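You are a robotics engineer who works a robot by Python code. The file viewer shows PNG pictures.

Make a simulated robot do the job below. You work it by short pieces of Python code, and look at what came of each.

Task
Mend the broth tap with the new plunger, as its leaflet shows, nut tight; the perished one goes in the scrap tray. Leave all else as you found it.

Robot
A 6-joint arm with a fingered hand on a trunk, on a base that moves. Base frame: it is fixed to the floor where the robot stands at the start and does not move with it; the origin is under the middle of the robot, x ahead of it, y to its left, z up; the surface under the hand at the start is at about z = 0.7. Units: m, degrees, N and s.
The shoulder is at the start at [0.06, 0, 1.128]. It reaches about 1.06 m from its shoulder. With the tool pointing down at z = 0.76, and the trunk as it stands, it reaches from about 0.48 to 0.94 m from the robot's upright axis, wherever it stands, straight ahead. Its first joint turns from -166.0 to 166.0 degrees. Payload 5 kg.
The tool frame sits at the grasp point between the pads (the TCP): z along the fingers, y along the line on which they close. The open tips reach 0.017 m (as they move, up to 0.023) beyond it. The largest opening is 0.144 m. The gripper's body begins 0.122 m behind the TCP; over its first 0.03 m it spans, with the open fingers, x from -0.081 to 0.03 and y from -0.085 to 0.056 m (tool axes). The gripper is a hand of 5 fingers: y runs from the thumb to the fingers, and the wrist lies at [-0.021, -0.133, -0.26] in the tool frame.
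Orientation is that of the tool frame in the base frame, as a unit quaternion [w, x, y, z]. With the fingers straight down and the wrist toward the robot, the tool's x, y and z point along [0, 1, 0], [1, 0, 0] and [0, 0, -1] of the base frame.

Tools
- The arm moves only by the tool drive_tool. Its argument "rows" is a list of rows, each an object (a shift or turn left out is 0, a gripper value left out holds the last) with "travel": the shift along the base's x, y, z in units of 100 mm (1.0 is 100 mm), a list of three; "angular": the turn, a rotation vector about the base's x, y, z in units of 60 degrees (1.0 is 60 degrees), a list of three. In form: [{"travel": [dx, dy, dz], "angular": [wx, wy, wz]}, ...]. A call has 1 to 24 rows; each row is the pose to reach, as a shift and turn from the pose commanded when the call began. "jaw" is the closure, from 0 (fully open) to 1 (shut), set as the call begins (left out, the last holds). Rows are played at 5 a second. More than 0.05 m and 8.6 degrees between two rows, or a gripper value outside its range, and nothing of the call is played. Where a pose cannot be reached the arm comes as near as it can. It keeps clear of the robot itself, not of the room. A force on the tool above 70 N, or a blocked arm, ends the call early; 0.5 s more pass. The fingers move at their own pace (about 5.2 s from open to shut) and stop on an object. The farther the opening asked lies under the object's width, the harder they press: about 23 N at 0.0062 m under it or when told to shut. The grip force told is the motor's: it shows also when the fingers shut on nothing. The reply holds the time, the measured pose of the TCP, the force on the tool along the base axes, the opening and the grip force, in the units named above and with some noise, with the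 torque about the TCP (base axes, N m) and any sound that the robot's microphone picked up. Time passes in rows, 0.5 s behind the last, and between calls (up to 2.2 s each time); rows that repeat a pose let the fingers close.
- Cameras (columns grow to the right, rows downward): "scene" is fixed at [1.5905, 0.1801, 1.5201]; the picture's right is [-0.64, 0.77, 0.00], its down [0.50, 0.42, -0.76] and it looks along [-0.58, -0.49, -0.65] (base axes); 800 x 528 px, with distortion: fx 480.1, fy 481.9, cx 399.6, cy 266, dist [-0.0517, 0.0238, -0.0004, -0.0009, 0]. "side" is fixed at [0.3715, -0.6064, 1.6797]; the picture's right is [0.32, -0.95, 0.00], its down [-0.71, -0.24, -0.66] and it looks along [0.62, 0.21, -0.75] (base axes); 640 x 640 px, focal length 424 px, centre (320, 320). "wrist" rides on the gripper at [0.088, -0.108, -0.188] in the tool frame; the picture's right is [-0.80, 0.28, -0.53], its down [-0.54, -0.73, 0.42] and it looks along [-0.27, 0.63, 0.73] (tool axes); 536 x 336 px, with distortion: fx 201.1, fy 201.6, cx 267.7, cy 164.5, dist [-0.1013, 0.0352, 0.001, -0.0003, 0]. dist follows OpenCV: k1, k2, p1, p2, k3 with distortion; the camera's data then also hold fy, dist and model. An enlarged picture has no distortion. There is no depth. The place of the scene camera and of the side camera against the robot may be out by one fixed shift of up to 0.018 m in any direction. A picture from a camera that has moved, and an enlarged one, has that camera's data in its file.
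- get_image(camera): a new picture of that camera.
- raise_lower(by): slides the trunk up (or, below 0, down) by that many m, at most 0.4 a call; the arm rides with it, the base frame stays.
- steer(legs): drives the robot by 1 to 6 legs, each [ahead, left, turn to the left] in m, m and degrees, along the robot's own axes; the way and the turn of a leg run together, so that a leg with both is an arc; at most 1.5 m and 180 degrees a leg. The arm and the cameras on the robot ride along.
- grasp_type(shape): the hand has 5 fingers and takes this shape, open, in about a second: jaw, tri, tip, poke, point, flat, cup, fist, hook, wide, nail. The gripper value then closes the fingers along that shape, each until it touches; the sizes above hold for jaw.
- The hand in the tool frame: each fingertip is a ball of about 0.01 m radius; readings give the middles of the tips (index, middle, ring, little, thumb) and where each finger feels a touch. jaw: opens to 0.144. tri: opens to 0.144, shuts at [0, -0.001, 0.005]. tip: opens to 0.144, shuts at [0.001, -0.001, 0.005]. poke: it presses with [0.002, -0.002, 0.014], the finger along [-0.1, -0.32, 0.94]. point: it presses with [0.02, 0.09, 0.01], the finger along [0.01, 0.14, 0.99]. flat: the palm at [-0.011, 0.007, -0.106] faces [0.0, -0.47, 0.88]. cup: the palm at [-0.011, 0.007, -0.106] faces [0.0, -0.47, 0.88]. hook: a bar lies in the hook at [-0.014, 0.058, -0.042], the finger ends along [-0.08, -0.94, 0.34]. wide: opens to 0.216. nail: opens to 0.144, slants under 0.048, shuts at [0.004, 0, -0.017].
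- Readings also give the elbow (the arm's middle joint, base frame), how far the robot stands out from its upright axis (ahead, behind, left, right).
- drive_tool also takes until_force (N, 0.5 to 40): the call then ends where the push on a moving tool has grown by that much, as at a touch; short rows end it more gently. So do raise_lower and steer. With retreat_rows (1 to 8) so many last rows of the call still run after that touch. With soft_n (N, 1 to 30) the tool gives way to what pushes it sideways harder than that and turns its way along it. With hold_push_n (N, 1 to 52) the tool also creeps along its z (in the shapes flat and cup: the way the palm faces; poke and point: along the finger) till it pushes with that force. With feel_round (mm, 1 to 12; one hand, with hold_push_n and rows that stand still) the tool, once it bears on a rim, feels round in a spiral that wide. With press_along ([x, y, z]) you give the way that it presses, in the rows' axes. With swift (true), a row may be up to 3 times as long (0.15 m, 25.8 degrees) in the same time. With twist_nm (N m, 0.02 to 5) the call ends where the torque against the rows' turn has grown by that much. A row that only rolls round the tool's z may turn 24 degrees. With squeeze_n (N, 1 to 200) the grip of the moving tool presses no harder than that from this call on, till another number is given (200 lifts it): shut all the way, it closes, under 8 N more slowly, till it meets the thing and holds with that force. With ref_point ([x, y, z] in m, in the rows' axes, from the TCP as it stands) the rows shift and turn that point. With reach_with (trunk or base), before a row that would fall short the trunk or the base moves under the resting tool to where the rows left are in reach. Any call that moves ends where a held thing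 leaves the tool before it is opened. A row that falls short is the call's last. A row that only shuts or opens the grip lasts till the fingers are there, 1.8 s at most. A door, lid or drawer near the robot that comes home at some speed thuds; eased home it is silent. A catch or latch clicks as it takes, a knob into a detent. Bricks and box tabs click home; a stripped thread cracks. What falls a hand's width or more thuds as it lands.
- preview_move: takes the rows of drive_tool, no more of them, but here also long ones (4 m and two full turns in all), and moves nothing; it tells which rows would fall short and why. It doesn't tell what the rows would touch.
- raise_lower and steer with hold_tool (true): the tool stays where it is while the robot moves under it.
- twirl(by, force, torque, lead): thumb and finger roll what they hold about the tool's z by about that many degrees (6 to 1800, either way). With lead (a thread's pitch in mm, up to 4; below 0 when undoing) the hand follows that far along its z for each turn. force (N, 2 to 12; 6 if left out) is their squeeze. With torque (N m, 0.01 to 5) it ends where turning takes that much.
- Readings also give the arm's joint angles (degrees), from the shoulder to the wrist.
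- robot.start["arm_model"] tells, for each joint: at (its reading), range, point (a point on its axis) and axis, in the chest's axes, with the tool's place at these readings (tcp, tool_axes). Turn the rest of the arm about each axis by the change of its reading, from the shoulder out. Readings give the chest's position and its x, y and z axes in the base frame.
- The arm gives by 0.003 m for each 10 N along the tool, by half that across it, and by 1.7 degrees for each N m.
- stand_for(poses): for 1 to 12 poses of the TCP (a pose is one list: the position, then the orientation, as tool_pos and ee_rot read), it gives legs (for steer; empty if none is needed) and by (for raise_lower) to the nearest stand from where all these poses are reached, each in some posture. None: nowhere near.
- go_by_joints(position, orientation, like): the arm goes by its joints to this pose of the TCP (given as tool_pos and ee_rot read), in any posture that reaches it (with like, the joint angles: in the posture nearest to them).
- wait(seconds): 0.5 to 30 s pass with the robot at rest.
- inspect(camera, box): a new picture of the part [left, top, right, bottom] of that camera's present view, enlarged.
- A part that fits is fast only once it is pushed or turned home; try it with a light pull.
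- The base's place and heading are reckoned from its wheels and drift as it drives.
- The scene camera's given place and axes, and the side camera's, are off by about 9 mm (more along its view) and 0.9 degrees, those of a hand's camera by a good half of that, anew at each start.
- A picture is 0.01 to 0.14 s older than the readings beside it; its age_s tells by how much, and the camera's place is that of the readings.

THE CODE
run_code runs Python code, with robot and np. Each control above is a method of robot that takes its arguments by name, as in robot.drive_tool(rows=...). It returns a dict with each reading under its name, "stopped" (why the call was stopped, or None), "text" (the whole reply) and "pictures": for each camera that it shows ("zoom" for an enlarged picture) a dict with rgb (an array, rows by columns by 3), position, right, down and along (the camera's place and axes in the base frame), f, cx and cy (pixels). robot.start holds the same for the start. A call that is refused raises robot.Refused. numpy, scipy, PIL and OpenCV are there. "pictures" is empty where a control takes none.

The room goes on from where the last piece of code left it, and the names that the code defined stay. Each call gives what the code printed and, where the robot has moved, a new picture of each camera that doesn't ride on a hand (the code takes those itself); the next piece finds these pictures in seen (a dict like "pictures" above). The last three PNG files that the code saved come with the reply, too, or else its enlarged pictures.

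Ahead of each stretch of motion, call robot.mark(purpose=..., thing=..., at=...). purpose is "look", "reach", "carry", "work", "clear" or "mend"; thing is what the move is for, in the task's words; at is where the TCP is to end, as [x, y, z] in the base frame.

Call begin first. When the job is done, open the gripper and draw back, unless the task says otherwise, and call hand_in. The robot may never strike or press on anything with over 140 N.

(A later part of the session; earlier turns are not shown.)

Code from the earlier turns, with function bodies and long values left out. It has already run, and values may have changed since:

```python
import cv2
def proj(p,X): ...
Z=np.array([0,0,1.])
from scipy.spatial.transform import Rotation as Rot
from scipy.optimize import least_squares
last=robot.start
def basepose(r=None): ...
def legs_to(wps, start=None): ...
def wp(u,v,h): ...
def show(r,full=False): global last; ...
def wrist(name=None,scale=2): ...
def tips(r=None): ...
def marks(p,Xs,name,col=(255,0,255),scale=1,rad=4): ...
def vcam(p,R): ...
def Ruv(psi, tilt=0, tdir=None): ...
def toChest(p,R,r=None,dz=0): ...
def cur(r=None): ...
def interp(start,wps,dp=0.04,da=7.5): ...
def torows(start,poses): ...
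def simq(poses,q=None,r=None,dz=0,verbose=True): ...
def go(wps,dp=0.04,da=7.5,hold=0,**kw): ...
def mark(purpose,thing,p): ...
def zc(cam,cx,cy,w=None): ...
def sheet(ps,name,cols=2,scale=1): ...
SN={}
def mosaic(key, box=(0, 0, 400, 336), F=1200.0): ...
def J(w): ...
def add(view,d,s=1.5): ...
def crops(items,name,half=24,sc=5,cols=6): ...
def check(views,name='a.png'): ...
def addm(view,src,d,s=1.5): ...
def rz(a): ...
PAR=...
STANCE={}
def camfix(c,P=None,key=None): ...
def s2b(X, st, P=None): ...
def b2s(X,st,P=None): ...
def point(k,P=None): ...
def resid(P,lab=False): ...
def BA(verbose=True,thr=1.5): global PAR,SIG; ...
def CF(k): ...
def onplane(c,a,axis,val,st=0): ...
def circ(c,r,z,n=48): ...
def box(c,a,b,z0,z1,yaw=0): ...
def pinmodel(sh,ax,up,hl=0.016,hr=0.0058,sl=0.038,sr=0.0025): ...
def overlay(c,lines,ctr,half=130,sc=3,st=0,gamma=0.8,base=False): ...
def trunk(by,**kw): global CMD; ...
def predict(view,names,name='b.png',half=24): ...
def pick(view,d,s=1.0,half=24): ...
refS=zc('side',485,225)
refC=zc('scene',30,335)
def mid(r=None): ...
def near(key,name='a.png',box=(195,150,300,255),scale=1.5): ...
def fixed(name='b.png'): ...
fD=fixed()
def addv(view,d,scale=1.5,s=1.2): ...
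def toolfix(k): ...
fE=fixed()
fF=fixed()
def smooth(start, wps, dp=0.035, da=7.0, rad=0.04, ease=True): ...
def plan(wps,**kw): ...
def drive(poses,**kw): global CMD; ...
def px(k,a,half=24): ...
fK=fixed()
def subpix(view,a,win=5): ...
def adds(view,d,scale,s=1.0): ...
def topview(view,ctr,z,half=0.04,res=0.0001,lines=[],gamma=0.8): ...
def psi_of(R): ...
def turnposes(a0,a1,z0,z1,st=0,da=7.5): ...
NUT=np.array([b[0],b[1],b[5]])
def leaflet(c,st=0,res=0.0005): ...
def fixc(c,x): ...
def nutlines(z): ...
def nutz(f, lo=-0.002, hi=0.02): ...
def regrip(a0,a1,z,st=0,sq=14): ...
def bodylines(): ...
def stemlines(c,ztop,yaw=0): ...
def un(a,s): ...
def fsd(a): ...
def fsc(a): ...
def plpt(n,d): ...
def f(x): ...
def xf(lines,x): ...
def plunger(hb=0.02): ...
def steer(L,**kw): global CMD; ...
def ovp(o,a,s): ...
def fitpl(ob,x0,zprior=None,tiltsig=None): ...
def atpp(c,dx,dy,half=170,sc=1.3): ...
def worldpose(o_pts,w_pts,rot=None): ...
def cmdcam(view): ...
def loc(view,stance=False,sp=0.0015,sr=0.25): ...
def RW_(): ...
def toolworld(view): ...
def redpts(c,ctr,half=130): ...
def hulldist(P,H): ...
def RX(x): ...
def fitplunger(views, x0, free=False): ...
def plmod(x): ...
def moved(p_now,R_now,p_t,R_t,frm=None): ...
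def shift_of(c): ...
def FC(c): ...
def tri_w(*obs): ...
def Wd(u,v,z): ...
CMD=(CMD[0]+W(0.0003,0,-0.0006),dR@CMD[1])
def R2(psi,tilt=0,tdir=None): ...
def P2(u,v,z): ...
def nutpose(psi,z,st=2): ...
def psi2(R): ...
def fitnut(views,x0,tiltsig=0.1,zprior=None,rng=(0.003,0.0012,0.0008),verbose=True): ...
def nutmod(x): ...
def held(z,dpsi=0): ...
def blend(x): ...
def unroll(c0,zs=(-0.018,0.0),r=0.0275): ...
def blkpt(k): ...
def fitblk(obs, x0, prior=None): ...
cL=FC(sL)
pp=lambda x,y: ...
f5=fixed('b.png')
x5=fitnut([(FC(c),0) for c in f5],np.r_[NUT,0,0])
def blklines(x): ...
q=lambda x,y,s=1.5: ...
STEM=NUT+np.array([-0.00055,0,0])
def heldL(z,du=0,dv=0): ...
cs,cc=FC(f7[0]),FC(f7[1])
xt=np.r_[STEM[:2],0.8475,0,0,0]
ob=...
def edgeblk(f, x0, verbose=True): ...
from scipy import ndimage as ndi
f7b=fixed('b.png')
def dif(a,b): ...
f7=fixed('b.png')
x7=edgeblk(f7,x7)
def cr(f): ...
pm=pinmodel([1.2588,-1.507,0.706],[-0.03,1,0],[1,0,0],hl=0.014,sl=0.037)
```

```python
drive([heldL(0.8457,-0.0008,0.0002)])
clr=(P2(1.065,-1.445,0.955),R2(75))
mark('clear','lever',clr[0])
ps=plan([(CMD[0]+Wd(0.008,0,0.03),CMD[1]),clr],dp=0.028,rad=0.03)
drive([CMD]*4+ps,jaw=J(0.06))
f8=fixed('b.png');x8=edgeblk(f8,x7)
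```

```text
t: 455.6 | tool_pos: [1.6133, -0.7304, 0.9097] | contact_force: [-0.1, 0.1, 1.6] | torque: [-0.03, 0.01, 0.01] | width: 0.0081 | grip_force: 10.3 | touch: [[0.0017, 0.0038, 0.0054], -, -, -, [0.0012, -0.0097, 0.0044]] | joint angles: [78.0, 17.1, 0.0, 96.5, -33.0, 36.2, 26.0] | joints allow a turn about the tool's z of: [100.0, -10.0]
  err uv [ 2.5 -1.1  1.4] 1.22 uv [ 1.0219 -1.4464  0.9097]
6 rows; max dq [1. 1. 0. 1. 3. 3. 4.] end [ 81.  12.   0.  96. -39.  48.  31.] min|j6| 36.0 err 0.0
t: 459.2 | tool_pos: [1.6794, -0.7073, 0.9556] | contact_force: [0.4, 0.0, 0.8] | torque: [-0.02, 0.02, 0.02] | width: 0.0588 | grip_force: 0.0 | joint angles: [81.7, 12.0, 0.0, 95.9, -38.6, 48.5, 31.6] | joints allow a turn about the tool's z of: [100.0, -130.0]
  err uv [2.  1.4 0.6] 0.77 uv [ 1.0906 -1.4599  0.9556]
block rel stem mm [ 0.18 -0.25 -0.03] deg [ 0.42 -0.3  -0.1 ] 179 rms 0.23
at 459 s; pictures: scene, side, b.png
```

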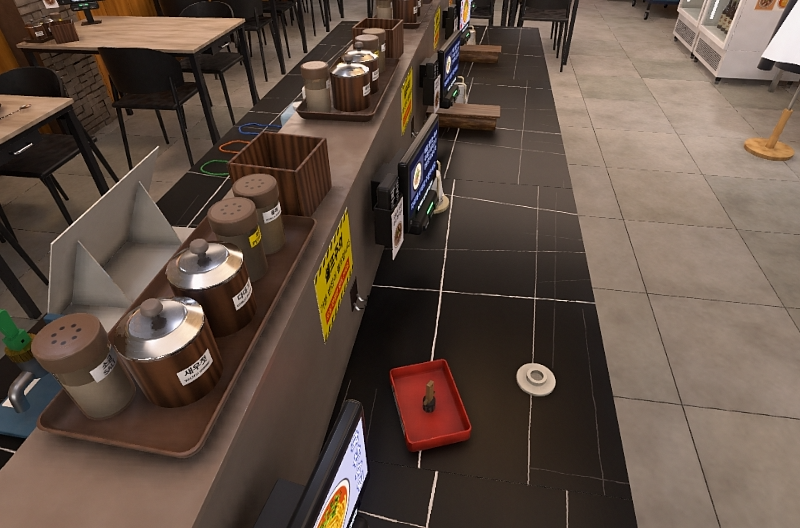

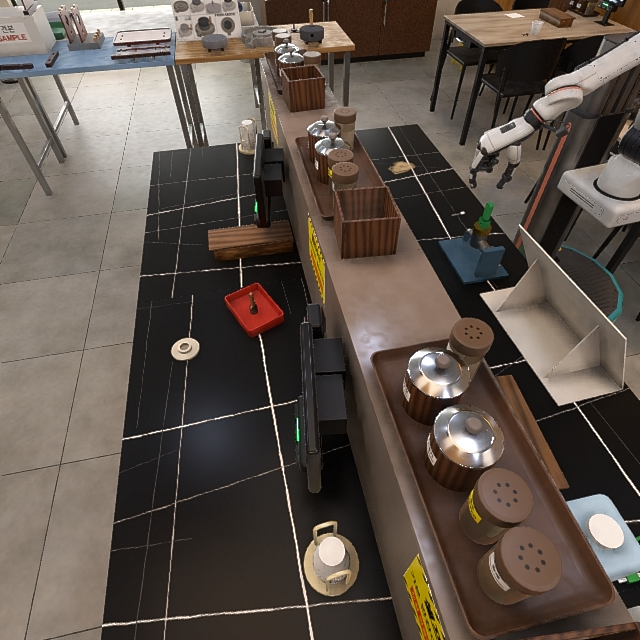

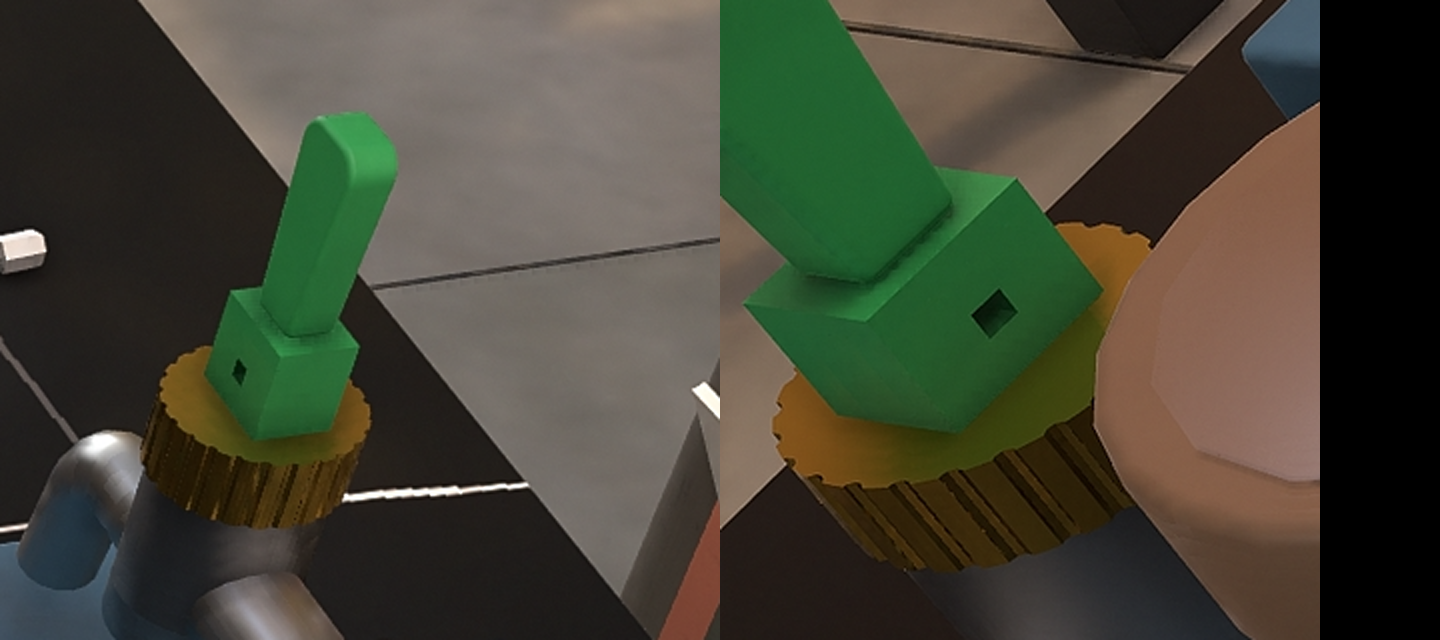

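```python
RP=R2(0)
PG=np.array([1.2588,-1.5190])
mark('reach','pin',P2(PG[0],PG[1],0.6946))
ps=plan([(P2(1.22,-1.505,0.87),R2(15)),(P2(PG[0],PG[1],0.78),RP),(P2(PG[0],PG[1],0.74),RP)],dp=0.027,da=6,rad=0.06)
ps=ps[:-1]+interp(ps[-2],[(P2(PG[0],PG[1],0.712),RP)],dp=0.0062);print(len(ps))
print(robot.preview_move(rows=torows(CMD,ps[:24]))['text'][:200])
show(robot.grasp_type(shape='nail'))
drive(ps,jaw=J(0.023),squeeze_n=200)
print(last['fingertips'])
near('d1','a.png',box=(185,140,300,290),scale=1.5);STANCE['d1']=2;cmdcam('d1');PAR['v_d1']=np.zeros(6)
sP=zc('side',460,208);sheet([cv2.resize(sP['rgb'][160:480,160:480],None,fx=3,fy=3,interpolation=cv2.INTER_CUBIC)],'b.png',1)
```

```text
18 rows; max dq [1. 3. 0. 1. 4. 3. 7.] end [ 90.  31.   0. 102. -63.  70. 103.] min|j6| 49.0 err 0.0
23
every row is in reach
fingertips at the last pose, as now bent (base frame): [[1.916, -0.646, 0.705], [1.883, -0.68, 0.778], [1.892, -0.702, 0.79], [1.899, -0.717, 0.799], [1.847, -0.688, 0.707]]
t: 460.1 | tool_pos: [1.6792, -0.7074, 0.9551] | contact_force: [-0.3, -0.7, -0.4] | torque: [0.02, -0.01, -0.02] | width: 0.132 | grip_force: 0.0 | joint angles: [81.6, 12.1, 0.0, 95.8, -38.9, 48.7, 31.6]
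t: 465.4 | tool_pos: [1.8824, -0.6671, 0.7117] | contact_force: [-0.3, 0.8, -0.2] | torque: [0.02, 0.01, 0.01] | width: 0.0217 | grip_force: 0.0 | joint angles: [90.3, 33.5, 0.0, 102.3, -63.5, 68.0, 106.7] | joints allow a turn about the tool's z of: [130.0, -70.0]
  err uv [ 1.   0.2 -0.3] 0.94 uv [ 1.286  -1.5279  0.7117]
[[0.004, 0.0211, -0.016], [-0.0114, -0.0053, -0.0675], [-0.0347, -0.0096, -0.0789], [-0.0523, -0.011, -0.0881], [0.0025, -0.0224, -0.0178]]
at 465 s; pictures: scene, side, a.png, b.png
```

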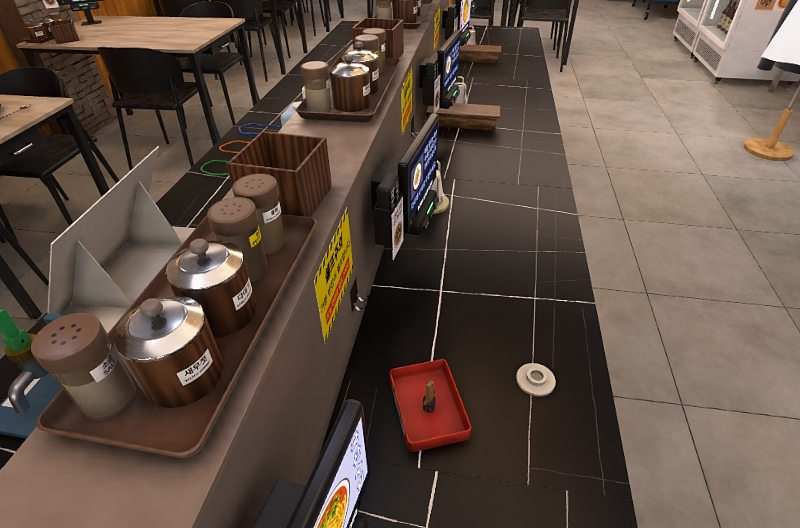

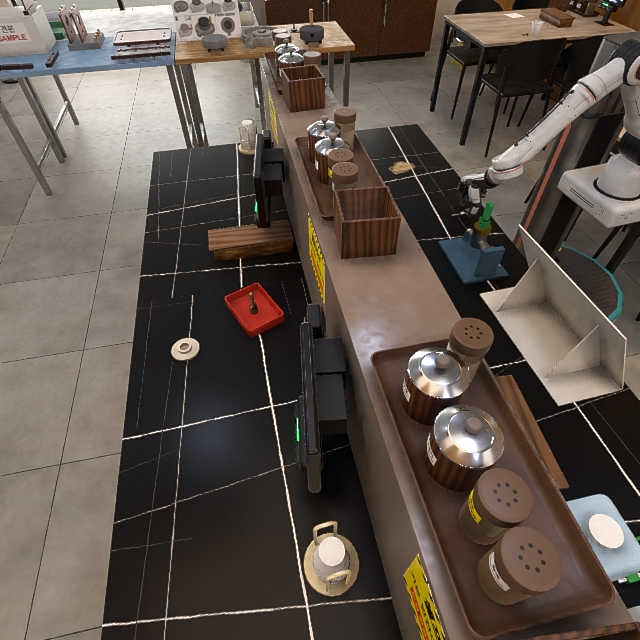

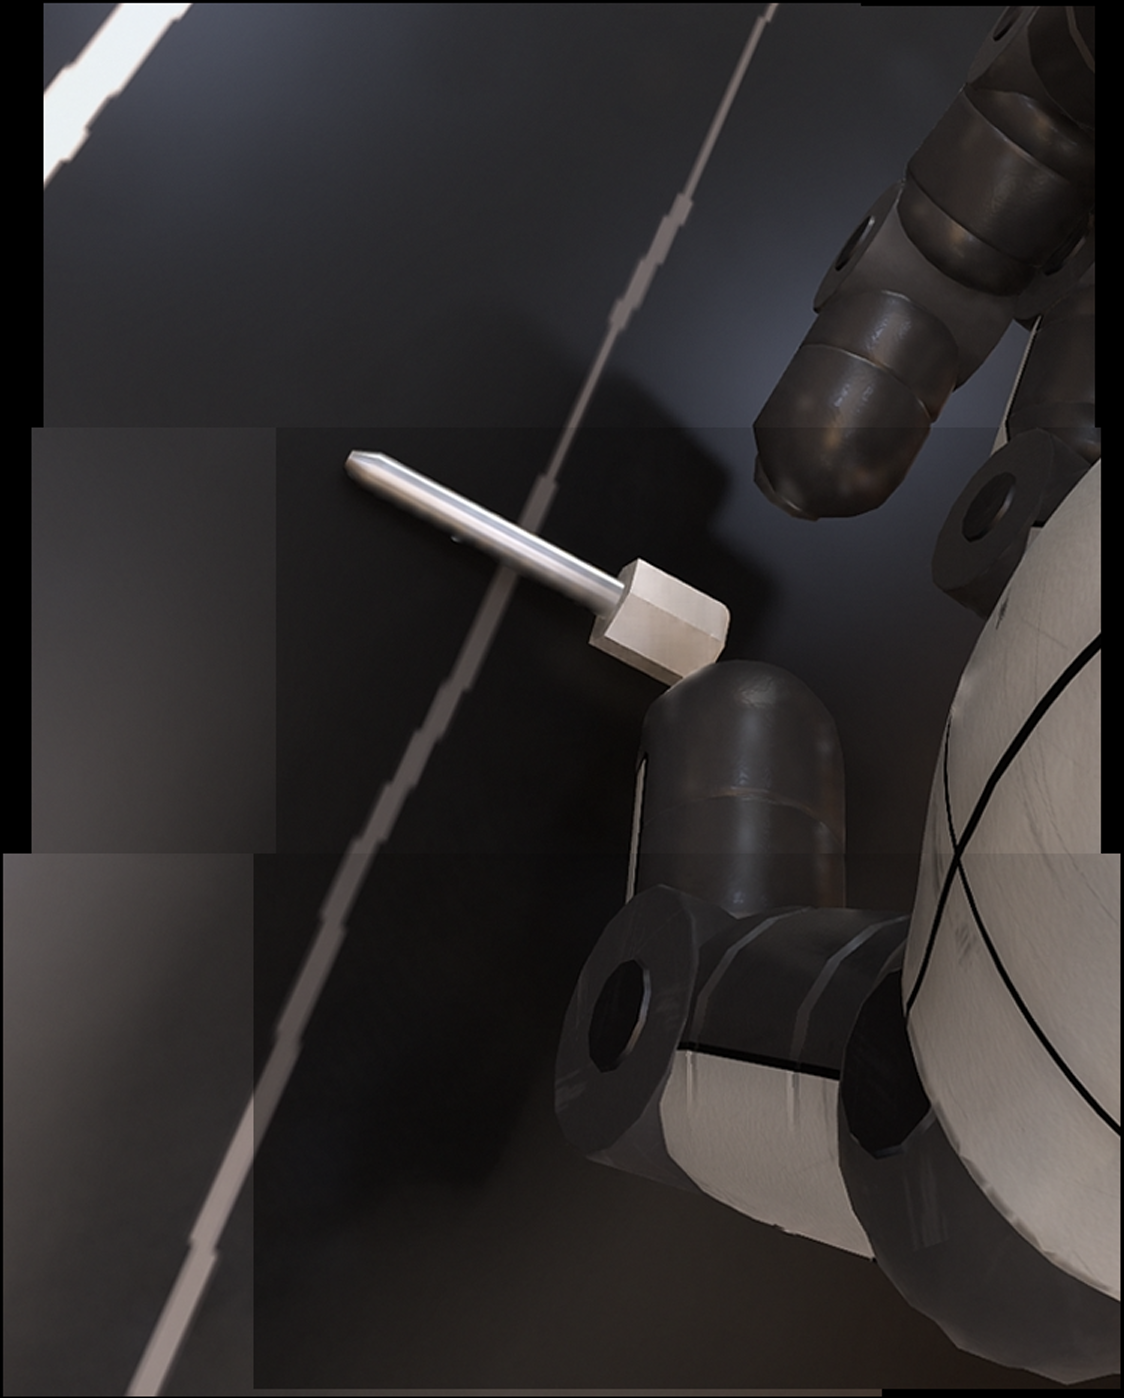

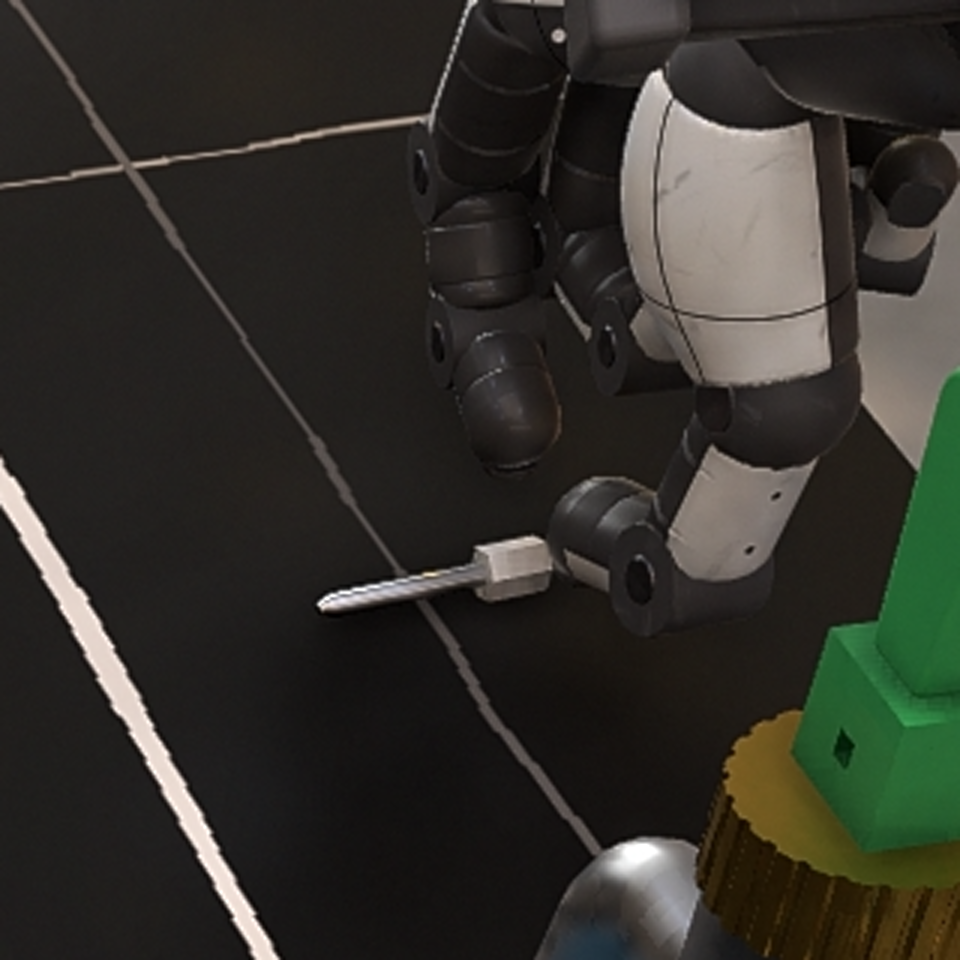

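```python
def pinR(x): return Rot.from_euler('ZXY',x[3:6]).as_matrix()   # yaw, pitch (tip up +), roll
def pinpt(k,hr=0.0059,sl=0.0372,hl=0.0132):
    if k=='tip': return np.array([0,sl,0])
    if k=='sh': return np.zeros(3)
    a=np.radians(60*int(k[1]));return np.array([hr*np.cos(a),0 if k[0]=='s' else -hl,hr*np.sin(a)])
def pinlines(x):
    R=pinR(x);a=np.linspace(0,2*np.pi,13);ring=lambda r,y:np.stack([r*np.cos(a),np.full(13,y),r*np.sin(a)],1)
    L=[np.array([pinpt(t+str(i%6)) for i in range(7)]) for t in 'se']+[np.array([pinpt('s%d'%i),pinpt('e%d'%i)]) for i in range(6)]+[np.array([pinpt('sh'),pinpt('tip')]),ring(0.0025,0.0335),ring(0.0012,0.0372),ring(0.0025,0)]
    return [l@R.T+x[:3] for l in L]
def fitpin(obs,x0,prior=None,free=False):
    x0=np.array(x0,float)
    def f(y):
        x=y[:6];kw=dict(hr=y[6],sl=y[7]) if free else {}
        r=[proj(c,s2b(x[:3]+pinR(x)@pinpt(k,**kw),st))-np.array(a) for c,st,k,a in obs]
        if prior is not None: r.append((x-x0)/np.array(prior))
        return np.concatenate(r)
    y0=np.r_[x0,0.0059,0.0372] if free else x0
    s=least_squares(f,y0,x_scale=([1e-3]*3+[.02]*3+[1e-3]*2)[:len(y0)]);sig=np.sqrt(np.diag(np.linalg.pinv(s.jac.T@s.jac)));x=s.x[:6]
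    print('pin sh',np.round(x[:3],4),'tip',np.round(x[:3]+pinR(x)@pinpt('tip'),4),'ypr',np.round(np.degrees(x[3:]),1),np.round(s.x[6:],5),'sig',np.round(sig[:3]*1000,2),np.round(np.degrees(sig[3:6]),2),'res',np.round(s.fun[:2*len(obs)],1));return x
obP=[(CF('d1'),2,k,q(*a)) for k,a in {'tip':(349,461),'s0':(622,570),'s1':(638,559),'s2':(629,593),'s3':(603,637),'s4':(589,643),'e2':(719,642)}.items()]
xp=fitpin(obP,[1.2588,-1.506,0.706,0,-0.07,0],[1,1,1e-4,1,0.01,1],True)
xp=fitpin(obP,[1.2588,-1.506,0.706,0,0,0],[1,1,1e-4,1,0.01,1],True)
cP=FC(sP);p3=lambda x,y:((x+.5)/3-.5+160,(y+.5)/3-.5+160)
obS=[(cP,0,k,p3(*a)) for k,a in {'tip':(320,606),'s1':(474,547),'s3':(493,582),'s4':(488,602)}.items()]
fitpin(obP+obS,xp,None,True)
xp=fitpin(obP,[1.2588,-1.506,0.706,0,-0.07,0],[1,1,1e-4,1,0.05,1])
T_=np.array([b2s(CMD[0]+CMD[1]@np.array(t),2) for t in last['fingertips']]);print(T_[[0,4]])
sheet([overlay(CF('d1'),pinlines(xp)+[circ(t,0.01,t[2]) for t in T_[[0,4]]],xp[:3],220,1.6,2),overlay(cP,pinlines(xp)+[circ(t,0.01,t[2]) for t in T_[[0,4]]],xp[:3],80,4.4,0)],'a.png')
```

```text
pin sh [ 1.2573 -1.5039  0.706 ] tip [ 1.2569 -1.4668  0.7032] ypr [ 0.6 -4.4 20.8] [0.00595 0.03652] sig [0.1  0.09 0.1 ] [0.39 0.52 1.14] res [ 0.  -0.1 -0.8 -0.9 -0.5  0.7  0.1  0.3  0.4 -0.7 -1.  -0.   1.7  0.7]
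pin sh [ 1.2573 -1.5039  0.706 ] tip [ 1.2559 -1.4667  0.7054] ypr [ 2.2 -1.  20.9] [0.00588 0.0367 ] sig [0.1  0.09 0.1 ] [0.39 0.52 1.14] res [ 0.2 -0.3 -2.4 -1.5 -0.6  1.1  1.3  1.1  1.5 -0.5 -1.5 -0.8  1.5  0.8]
pin sh [ 1.2565 -1.5034  0.7075] tip [ 1.2563 -1.4664  0.7043] ypr [ 0.3 -5.  20.9] [0.00593 0.03616] sig [0.34 0.23 0.62] [0.58 1.04 1.12] res [ 0.3  0.4 -0.4 -0.6 -0.3  0.8 -0.   0.4  0.3 -0.5 -0.8  0.4  2.3  1.1 -1.7  0.5 -2.  -0.2 -2.1 -0.8 -2.5 -0.8]
pin sh [ 1.2573 -1.5041  0.706 ] tip [ 1.2572 -1.467   0.7026] ypr [ 0.2 -5.2 20.7] [] sig [0.1  0.09 0.1 ] [0.6  1.11 1.15] res [-2.8 -1.6  0.2 -0.3 -0.   1.2  0.2  0.4  0.8 -0.8 -0.   0.   2.1  0.9]
[[ 1.2799 -1.515   0.728 ]
 [ 1.2364 -1.5165  0.7298]]
at 465 s; pictures: a.png
```

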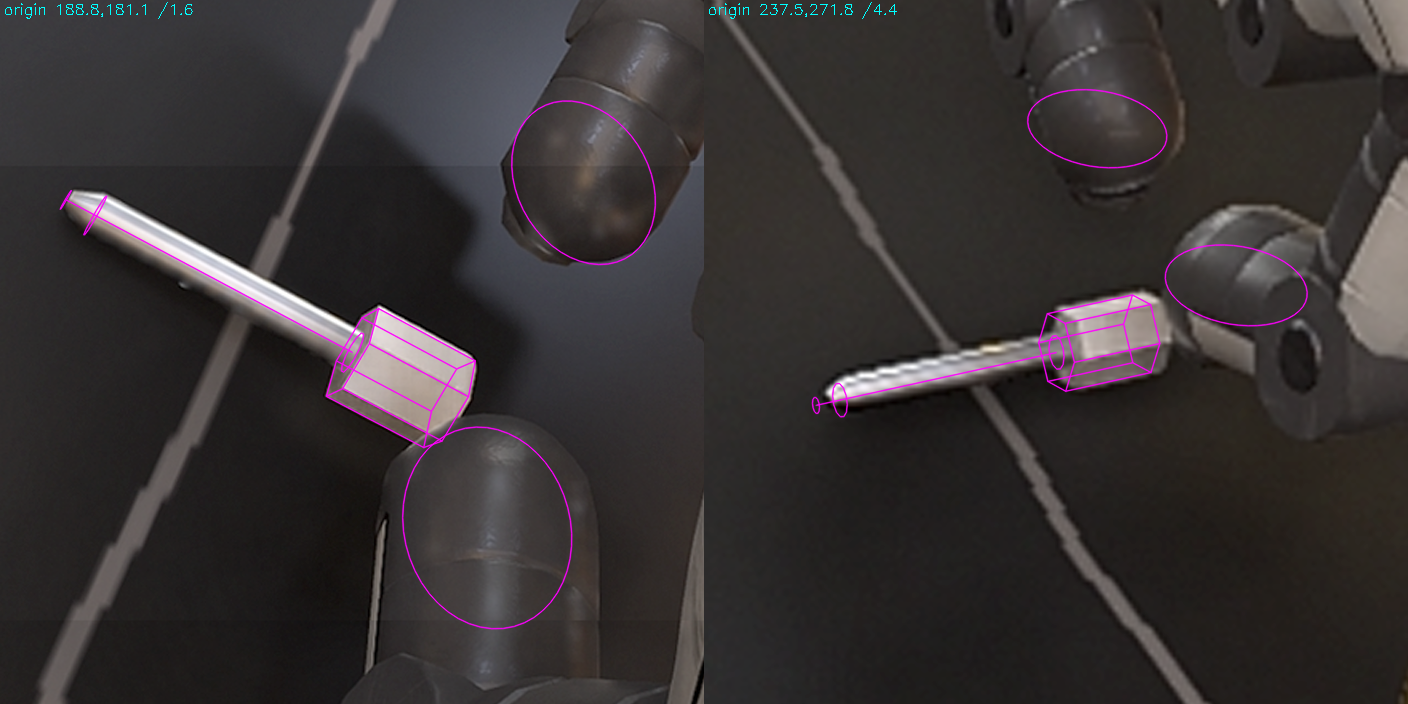

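```python
RP=R2(-1.5);PG=np.array([1.2573,-1.5164])
r=drive(interp(CMD,[(P2(*PG,0.704),RP,0.004),(P2(*PG,0.697),RP,0.0035),(P2(*PG,0.691),RP,0.0012)]),until_force=2.5)
print(b2s(CMD[0],2),last['fingertips'])
near('d2','a.png',box=(195,150,300,255),scale=1.5);STANCE['d2']=2;cmdcam('d2');PAR['v_d2']=np.zeros(6)
```

```text
t: 467.8 | tool_pos: [1.8815, -0.665, 0.6949] | contact_force: [0.4, 0.7, 0.4] | torque: [0.04, 0.0, -0.01] | width: 0.0237 | grip_force: 0.0 | touch: [[0.01, 0.0164, -0.0056], -, -, -, -] | joint angles: [90.2, 36.2, 0.0, 101.0, -63.4, 67.8, 108.5] | joints allow a turn about the tool's z of: [130.0, -70.0] | stopped in row 9: the force on the tool changed by as much as was asked; the commanded pose now lies on the row's line, as far along as the tool got
  stopped; cmd [ 1.2834 -1.5256  0.695 ] meas [ 1.2863 -1.5257  0.6949]
[ 1.2573 -1.5164  0.695 ] [[0.0033, 0.0216, -0.0162], [-0.0114, -0.0053, -0.0675], [-0.0347, -0.0096, -0.0789], [-0.0523, -0.011, -0.0881], [0.0025, -0.0224, -0.0178]]
at 468 s; pictures: scene, side, a.png
```

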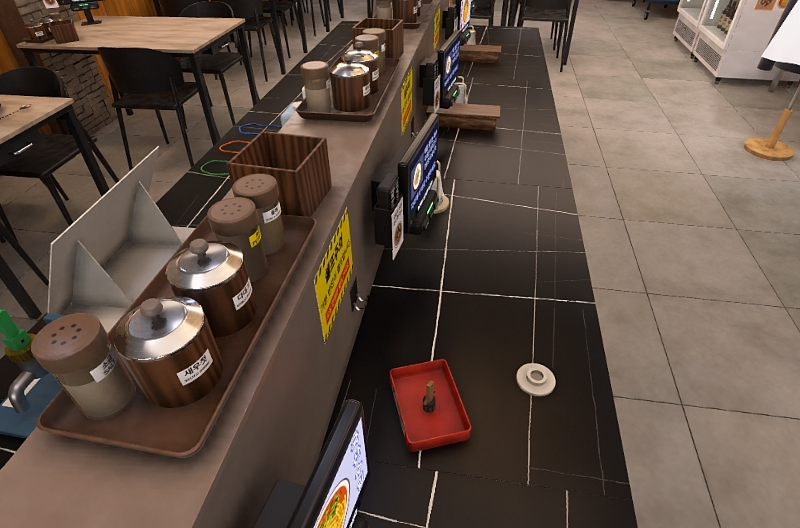

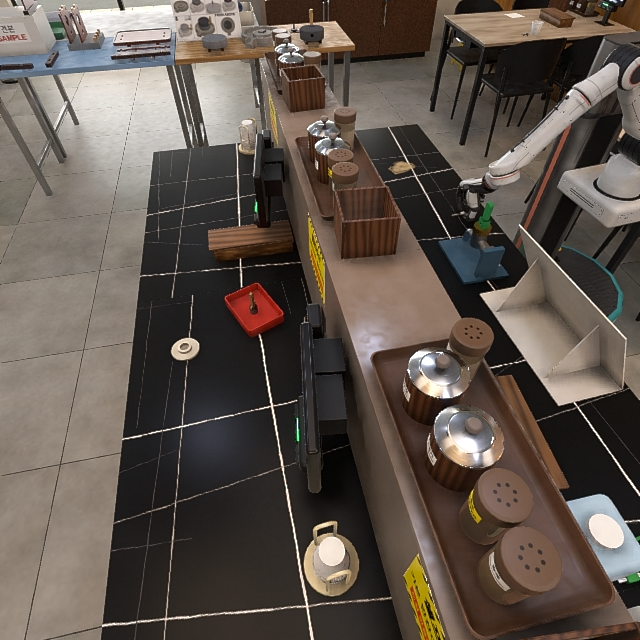

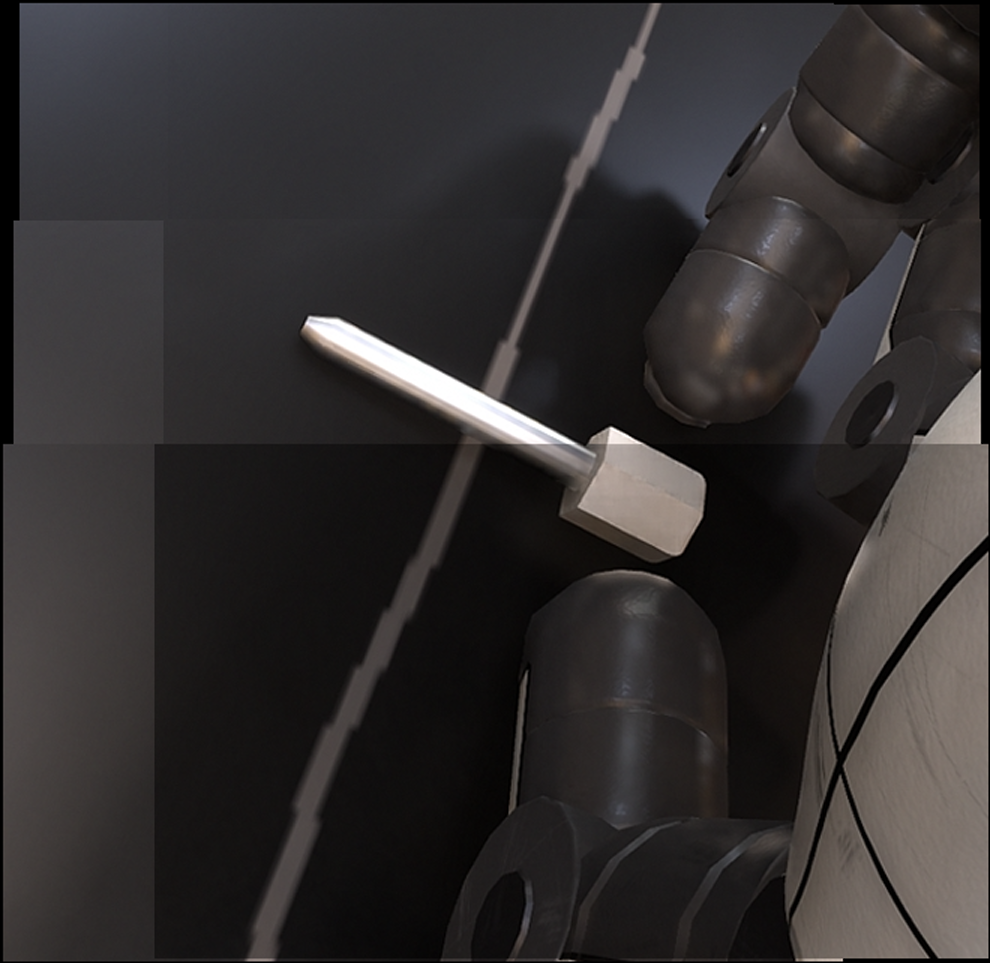

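```python
obP=[(CF('d2'),2,k,q(*a)) for k,a in {'tip':(304,326),'s0':(591,441),'s1':(610,427),'s2':(603,462),'s3':(576,508),'s4':(560,515),'e2':(699,514)}.items()]
xp=fitpin(obP,[1.2573,-1.504,0.707,0,-0.09,0.36],[1,1,3e-4,1,0.01,1],True)
def intool(X,frm=None): p,R=frm or CMD;return (s2b(X,2)-p)@R
sh=intool(xp[:3]);print('shoulder in tool',sh)
if abs(sh[1])<0.0025 and 0.0105<sh[0]<0.0135:
    Cpre=CMD
    r=drive([CMD]*7,jaw=1.0,squeeze_n=5,hold_push_n=3)
    print(r['text'][:700])
    near('d3','a.png',box=(195,150,300,255),scale=1.5);STANCE['d3']=2;cmdcam('d3');PAR['v_d3']=np.zeros(6)
```

```text
pin sh [ 1.2569 -1.5035  0.707 ] tip [ 1.2571 -1.4664  0.7035] ypr [-0.4 -5.4 21.1] [0.00585 0.03668] sig [0.19 0.15 0.3 ] [0.4  0.51 1.09] res [ 0.1 -0.2 -0.3 -1.3 -0.7  1.2 -0.2  0.3  0.8 -0.6 -0.7  0.6  1.  -0. ]
shoulder in tool [ 0.01291202 -0.00077864 -0.01196797]
t: 470.1 | tool_pos: [1.8809, -0.6647, 0.6939] | contact_force: [0.3, 0.4, 2.4] | mean force: [0.28, -0.08, 2.11] | torque: [0.01, 0.02, -0.01] | width: 0.0061 | grip_force: 4.8 | touch: [[0.0066, 0.0049, -0.0108], -, -, -, [0.0032, -0.0068, -0.0152]] | joint angles: [90.2, 36.3, 0.0, 100.9, -63.4, 67.7, 108.5] | joints allow a turn about the tool's z of: [130.0, -70.0]
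  cmd reset to measured; err 0.0028 0.62 uv [ 1.2859 -1.5251  0.6939]
t: 470.1
tool_pos: [1.8809, -0.6647, 0.6939]
ee_rot: [0.0, 0.497, 0.868, -0.001]
contact_force: [0.3, 0.4, 2.4]
mean force: [0.28, -0.08, 2.11]
torque: [0.01, 0.02, -0.01]
width: 0.0061
grip_force: 4.8
shape: nail
fingertips: [[0.005, 0.0129, -0.0159], [-0.012, -0.0039, -0.0811], [-0.0356, -0.0072, -0.0914], [-0.0522, -0.0091, -0.0982], [0.0027, -0.0155, -0.0179]]
touch: [[0.0066, 0.0049, -0.0108], -, -, -, [0.0032, -0.0068, -0.0152]]
joint angles: [90.2, 36.3, 0.0, 100.9, -63.4, 67.7, 108.5]
elbow: [1.9628, -0.9954, 1.229]
joints allow a turn about the tool's z of: [130.0, -70.0]
trunk travel left (down, up): [-0.377, 0.213]
robot x, y, heading: [2.1629, -1.1474, -142.2]
stands out: [0.319,
at 470 s; pictures: scene, side, a.png
```

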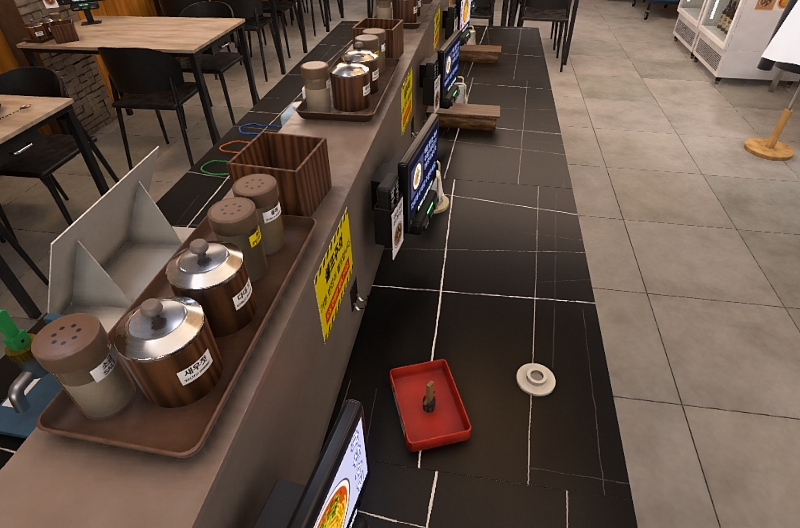

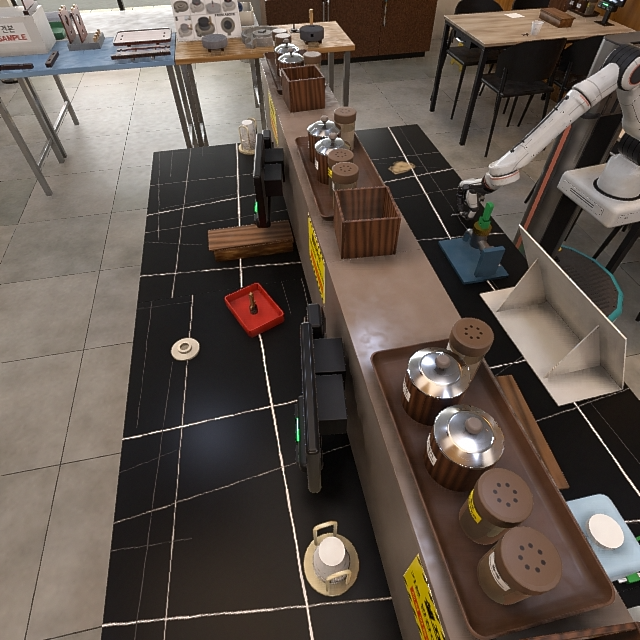

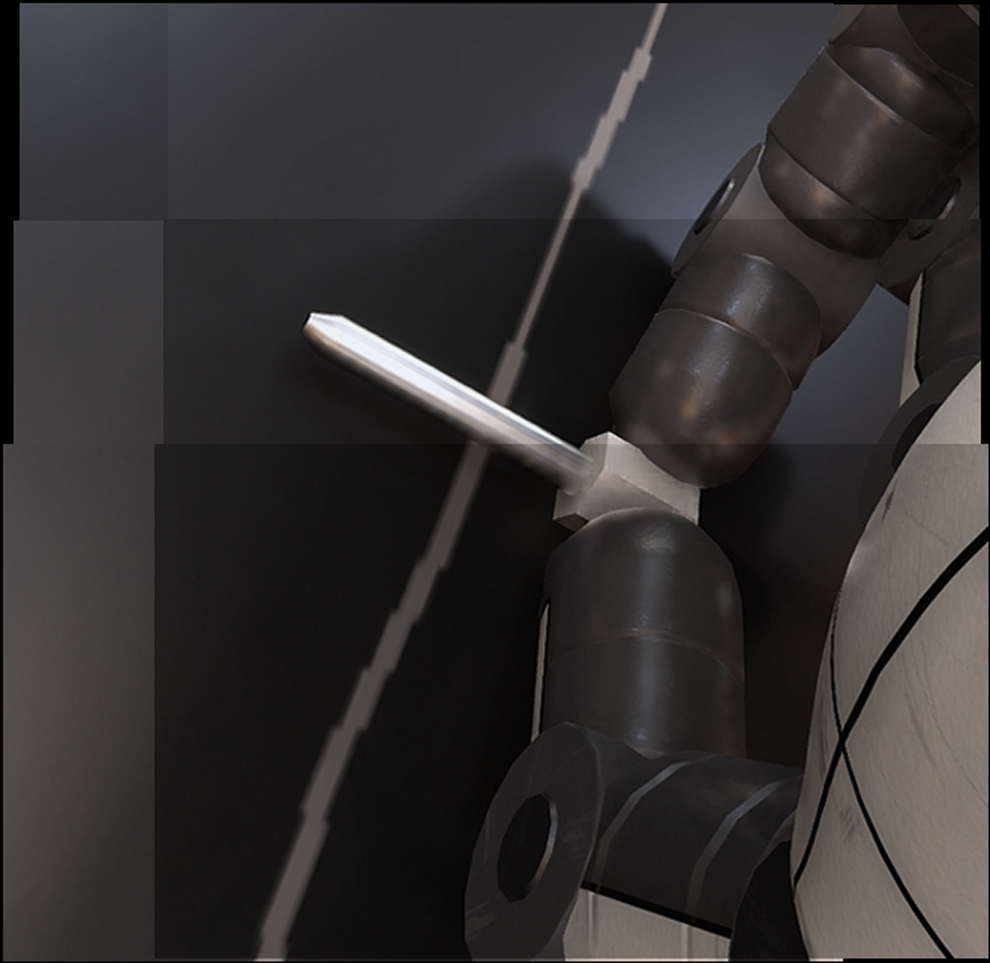

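```python
mark('carry','pin',P2(0.9985,-1.497,0.846))
r=drive([(CMD[0]+Z*d,CMD[1]) for d in(0.004,0.011,0.019)],squeeze_n=9)
print(last['fingertips'])
near('d4','a.png',box=(195,150,300,255),scale=2);STANCE['d4']=2;cmdcam('d4');PAR['v_d4']=np.zeros(6)
sP=zc('side',460,208);sheet([cv2.resize(sP['rgb'][160:480,160:480],None,fx=3,fy=3,interpolation=cv2.INTER_CUBIC)],'b.png',1)
```

```text
t: 471.1 | tool_pos: [1.8806, -0.6652, 0.7111] | contact_force: [0.2, 0.1, -0.4] | torque: [-0.01, -0.03, 0.02] | width: 0.0051 | grip_force: 9.1 | touch: [[0.0042, 0.0042, -0.0145], -, -, -, [0.0022, -0.0057, -0.0146]] | joint angles: [90.3, 34.4, 0.0, 101.0, -63.1, 69.3, 106.5] | joints allow a turn about the tool's z of: [130.0, -70.0]
  err uv [-0.5 -0.3 -1.8] 0.11 uv [ 1.2854 -1.5254  0.7111]
[[0.005, 0.0129, -0.0159], [-0.0121, -0.003, -0.0829], [-0.0362, -0.006, -0.0929], [-0.0515, -0.008, -0.1001], [0.0027, -0.0155, -0.0179]]
at 471 s; pictures: scene, side, a.png, b.png
```

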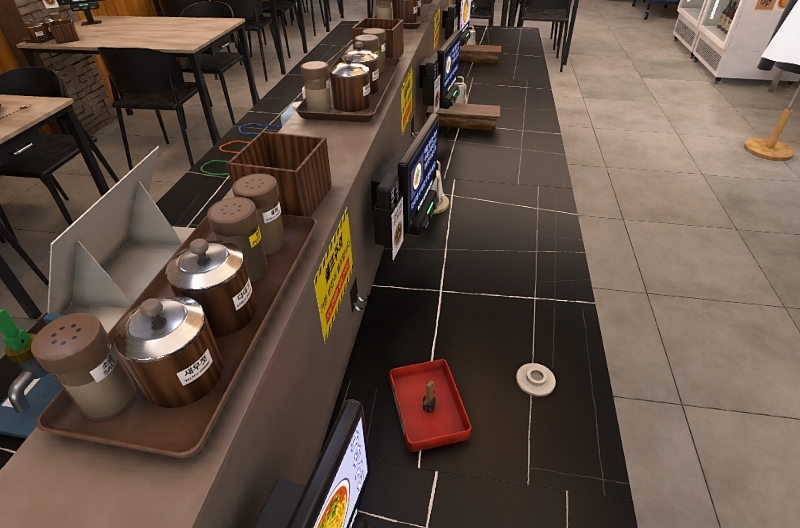

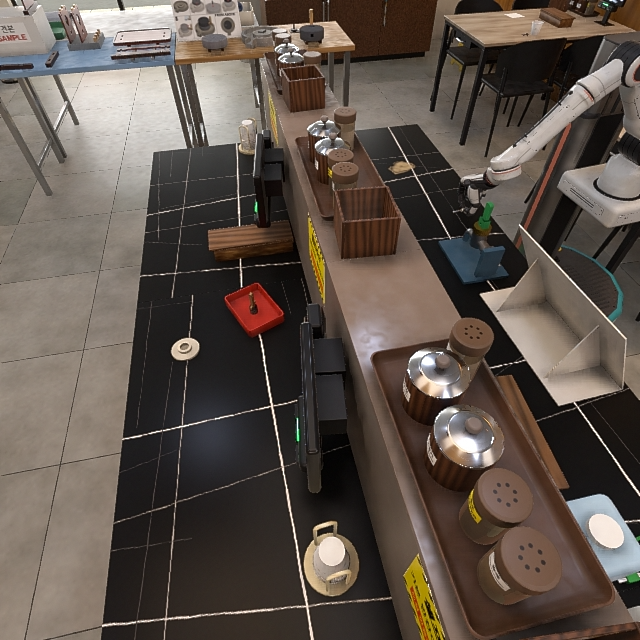

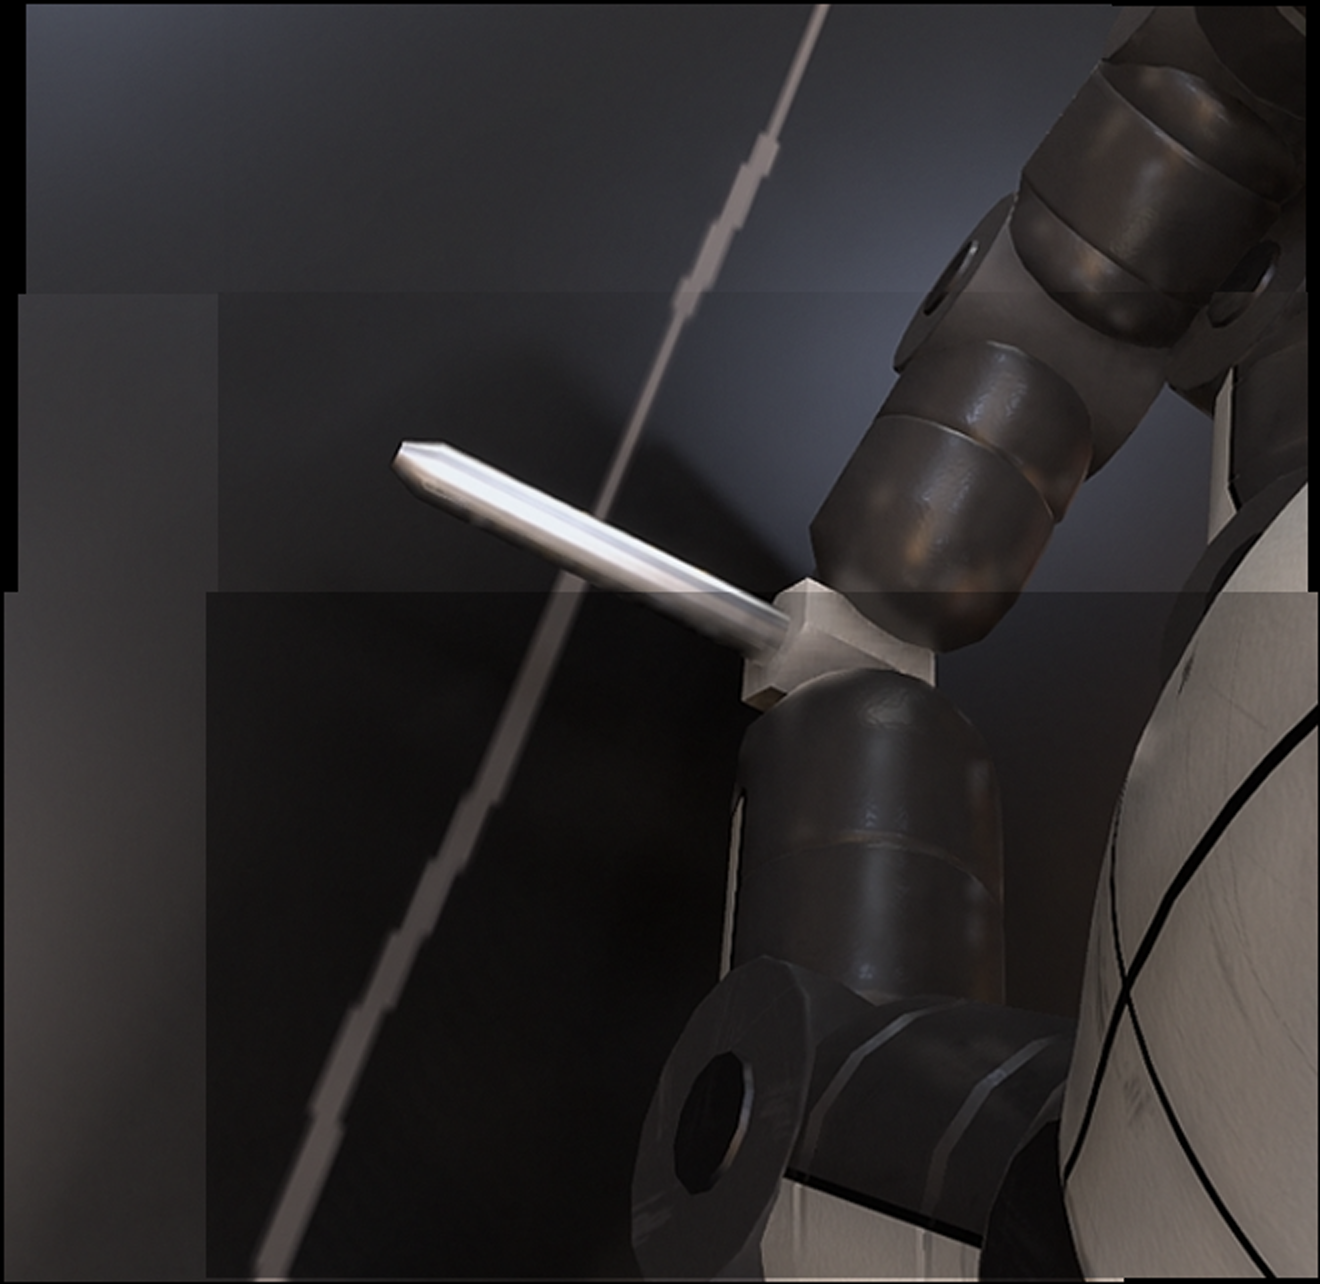

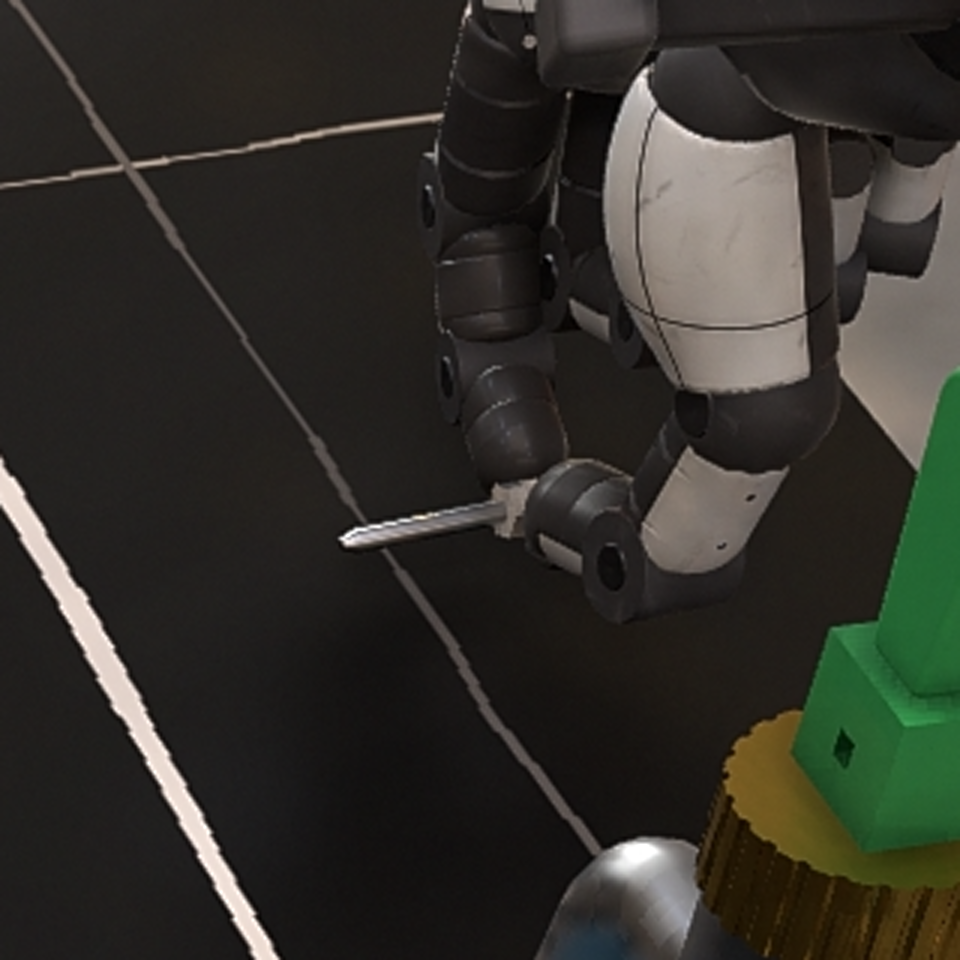

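```python
pinpt.__defaults__=(0.00587,0.0367,0.0132)
obP=[(CF('d4'),2,k,q(*a,2)) for k,a in {'tip':(397,453),'s0':(775,597),'s1':(807,578),'s2':(803,621),'s3':(770,684),'s4':(742,699),'s5':(745,657)}.items()]
x0=np.r_[b2s(CMD[0]+CMD[1]@[0.0129,-0.001,-0.0125],2),0.05,-0.03,0.1]
xp=fitpin(obP,x0,[1,1,1e-3,1,1,1]);print(intool(xp[:3]))
cP=FC(sP);d=np.array([-2.0,-0.2])
obS=[(cP,0,k,np.array(p3(*a))+d) for k,a in {'tip':(340,541),'s1':(492,489),'s4':(508,537)}.items()]
xp=fitpin(obP+obS,xp);print(intool(xp[:3]))
HOLE=np.array([NUT[0],-1.4420,0.8586])
def pinto(x,tipv,du=0,dz=0,frm=None):
    R=pinR(np.r_[x[:5],0]);return moved(x[:3]+R@pinpt('tip'),R,np.array([HOLE[0]+du,tipv,HOLE[2]+dz]),np.eye(3),frm)
pre=pinto(xp,HOLE[1]-0.008);print(b2s(pre[0],2),psi2(pre[1]),RW_().T@pre[1][:,2])
ps=plan([(CMD[0]+Wd(0,0,0.07),CMD[1]),(pre[0]+Wd(0.11,-0.025,0.008),pre[1]),(pre[0]+Wd(0,-0.018,0.002),pre[1]),pre],dp=0.026,rad=0.05)
print(robot.preview_move(rows=torows(CMD,ps+[pinto(xp,-1.405)]))['text'][:200])
```

```text
pin sh [ 1.2584 -1.5029  0.725 ] tip [ 1.2575 -1.4662  0.7229] ypr [ 1.5 -3.2 27.1] [] sig [0.37 0.26 0.67] [0.5  0.86 0.93] res [-0.3 -0.3  0.5 -0.  -0.9  0.4  0.3  0.2  0.6 -0.3 -0.1  0.4  0.  -0.4]
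[ 0.01312035 -0.00190713 -0.01212278]
pin sh [ 1.2598 -1.5039  0.7224] tip [ 1.2589 -1.4673  0.7201] ypr [ 1.3 -3.7 27.1] [] sig [0.32 0.23 0.56] [0.47 0.74 0.93] res [ 1.9  1.3  0.3  0.6 -1.5  0.9 -0.5  0.3  0.1 -0.6 -0.1  0.2  0.1 -0.3 -2.8 -0.5 -2.4 -2.9 -2.7 -2. ]
[ 0.01214755 -0.00051737 -0.00953643]
[ 0.99847476 -1.49822868  0.84831354] -3.423481964251195 [-0.00179169  0.06330222 -0.99799279]
16 rows; max dq [2. 2. 0. 4. 1. 3. 3.] end [ 66.  36.   0.  77. -65. 105.  98.] min|j6| 70.0 err 0.0
every row is in reach
fingertips at the last pose, as now bent (base frame): [[1.634, -0.744, 0.863], [1.632, -0.77, 0.929], [1.641, -0.793, 0.937], [1.647, -0.808, 0.943], [1.612, -0.759, 0.865]]
at 471 s; pictures: scene, side
```

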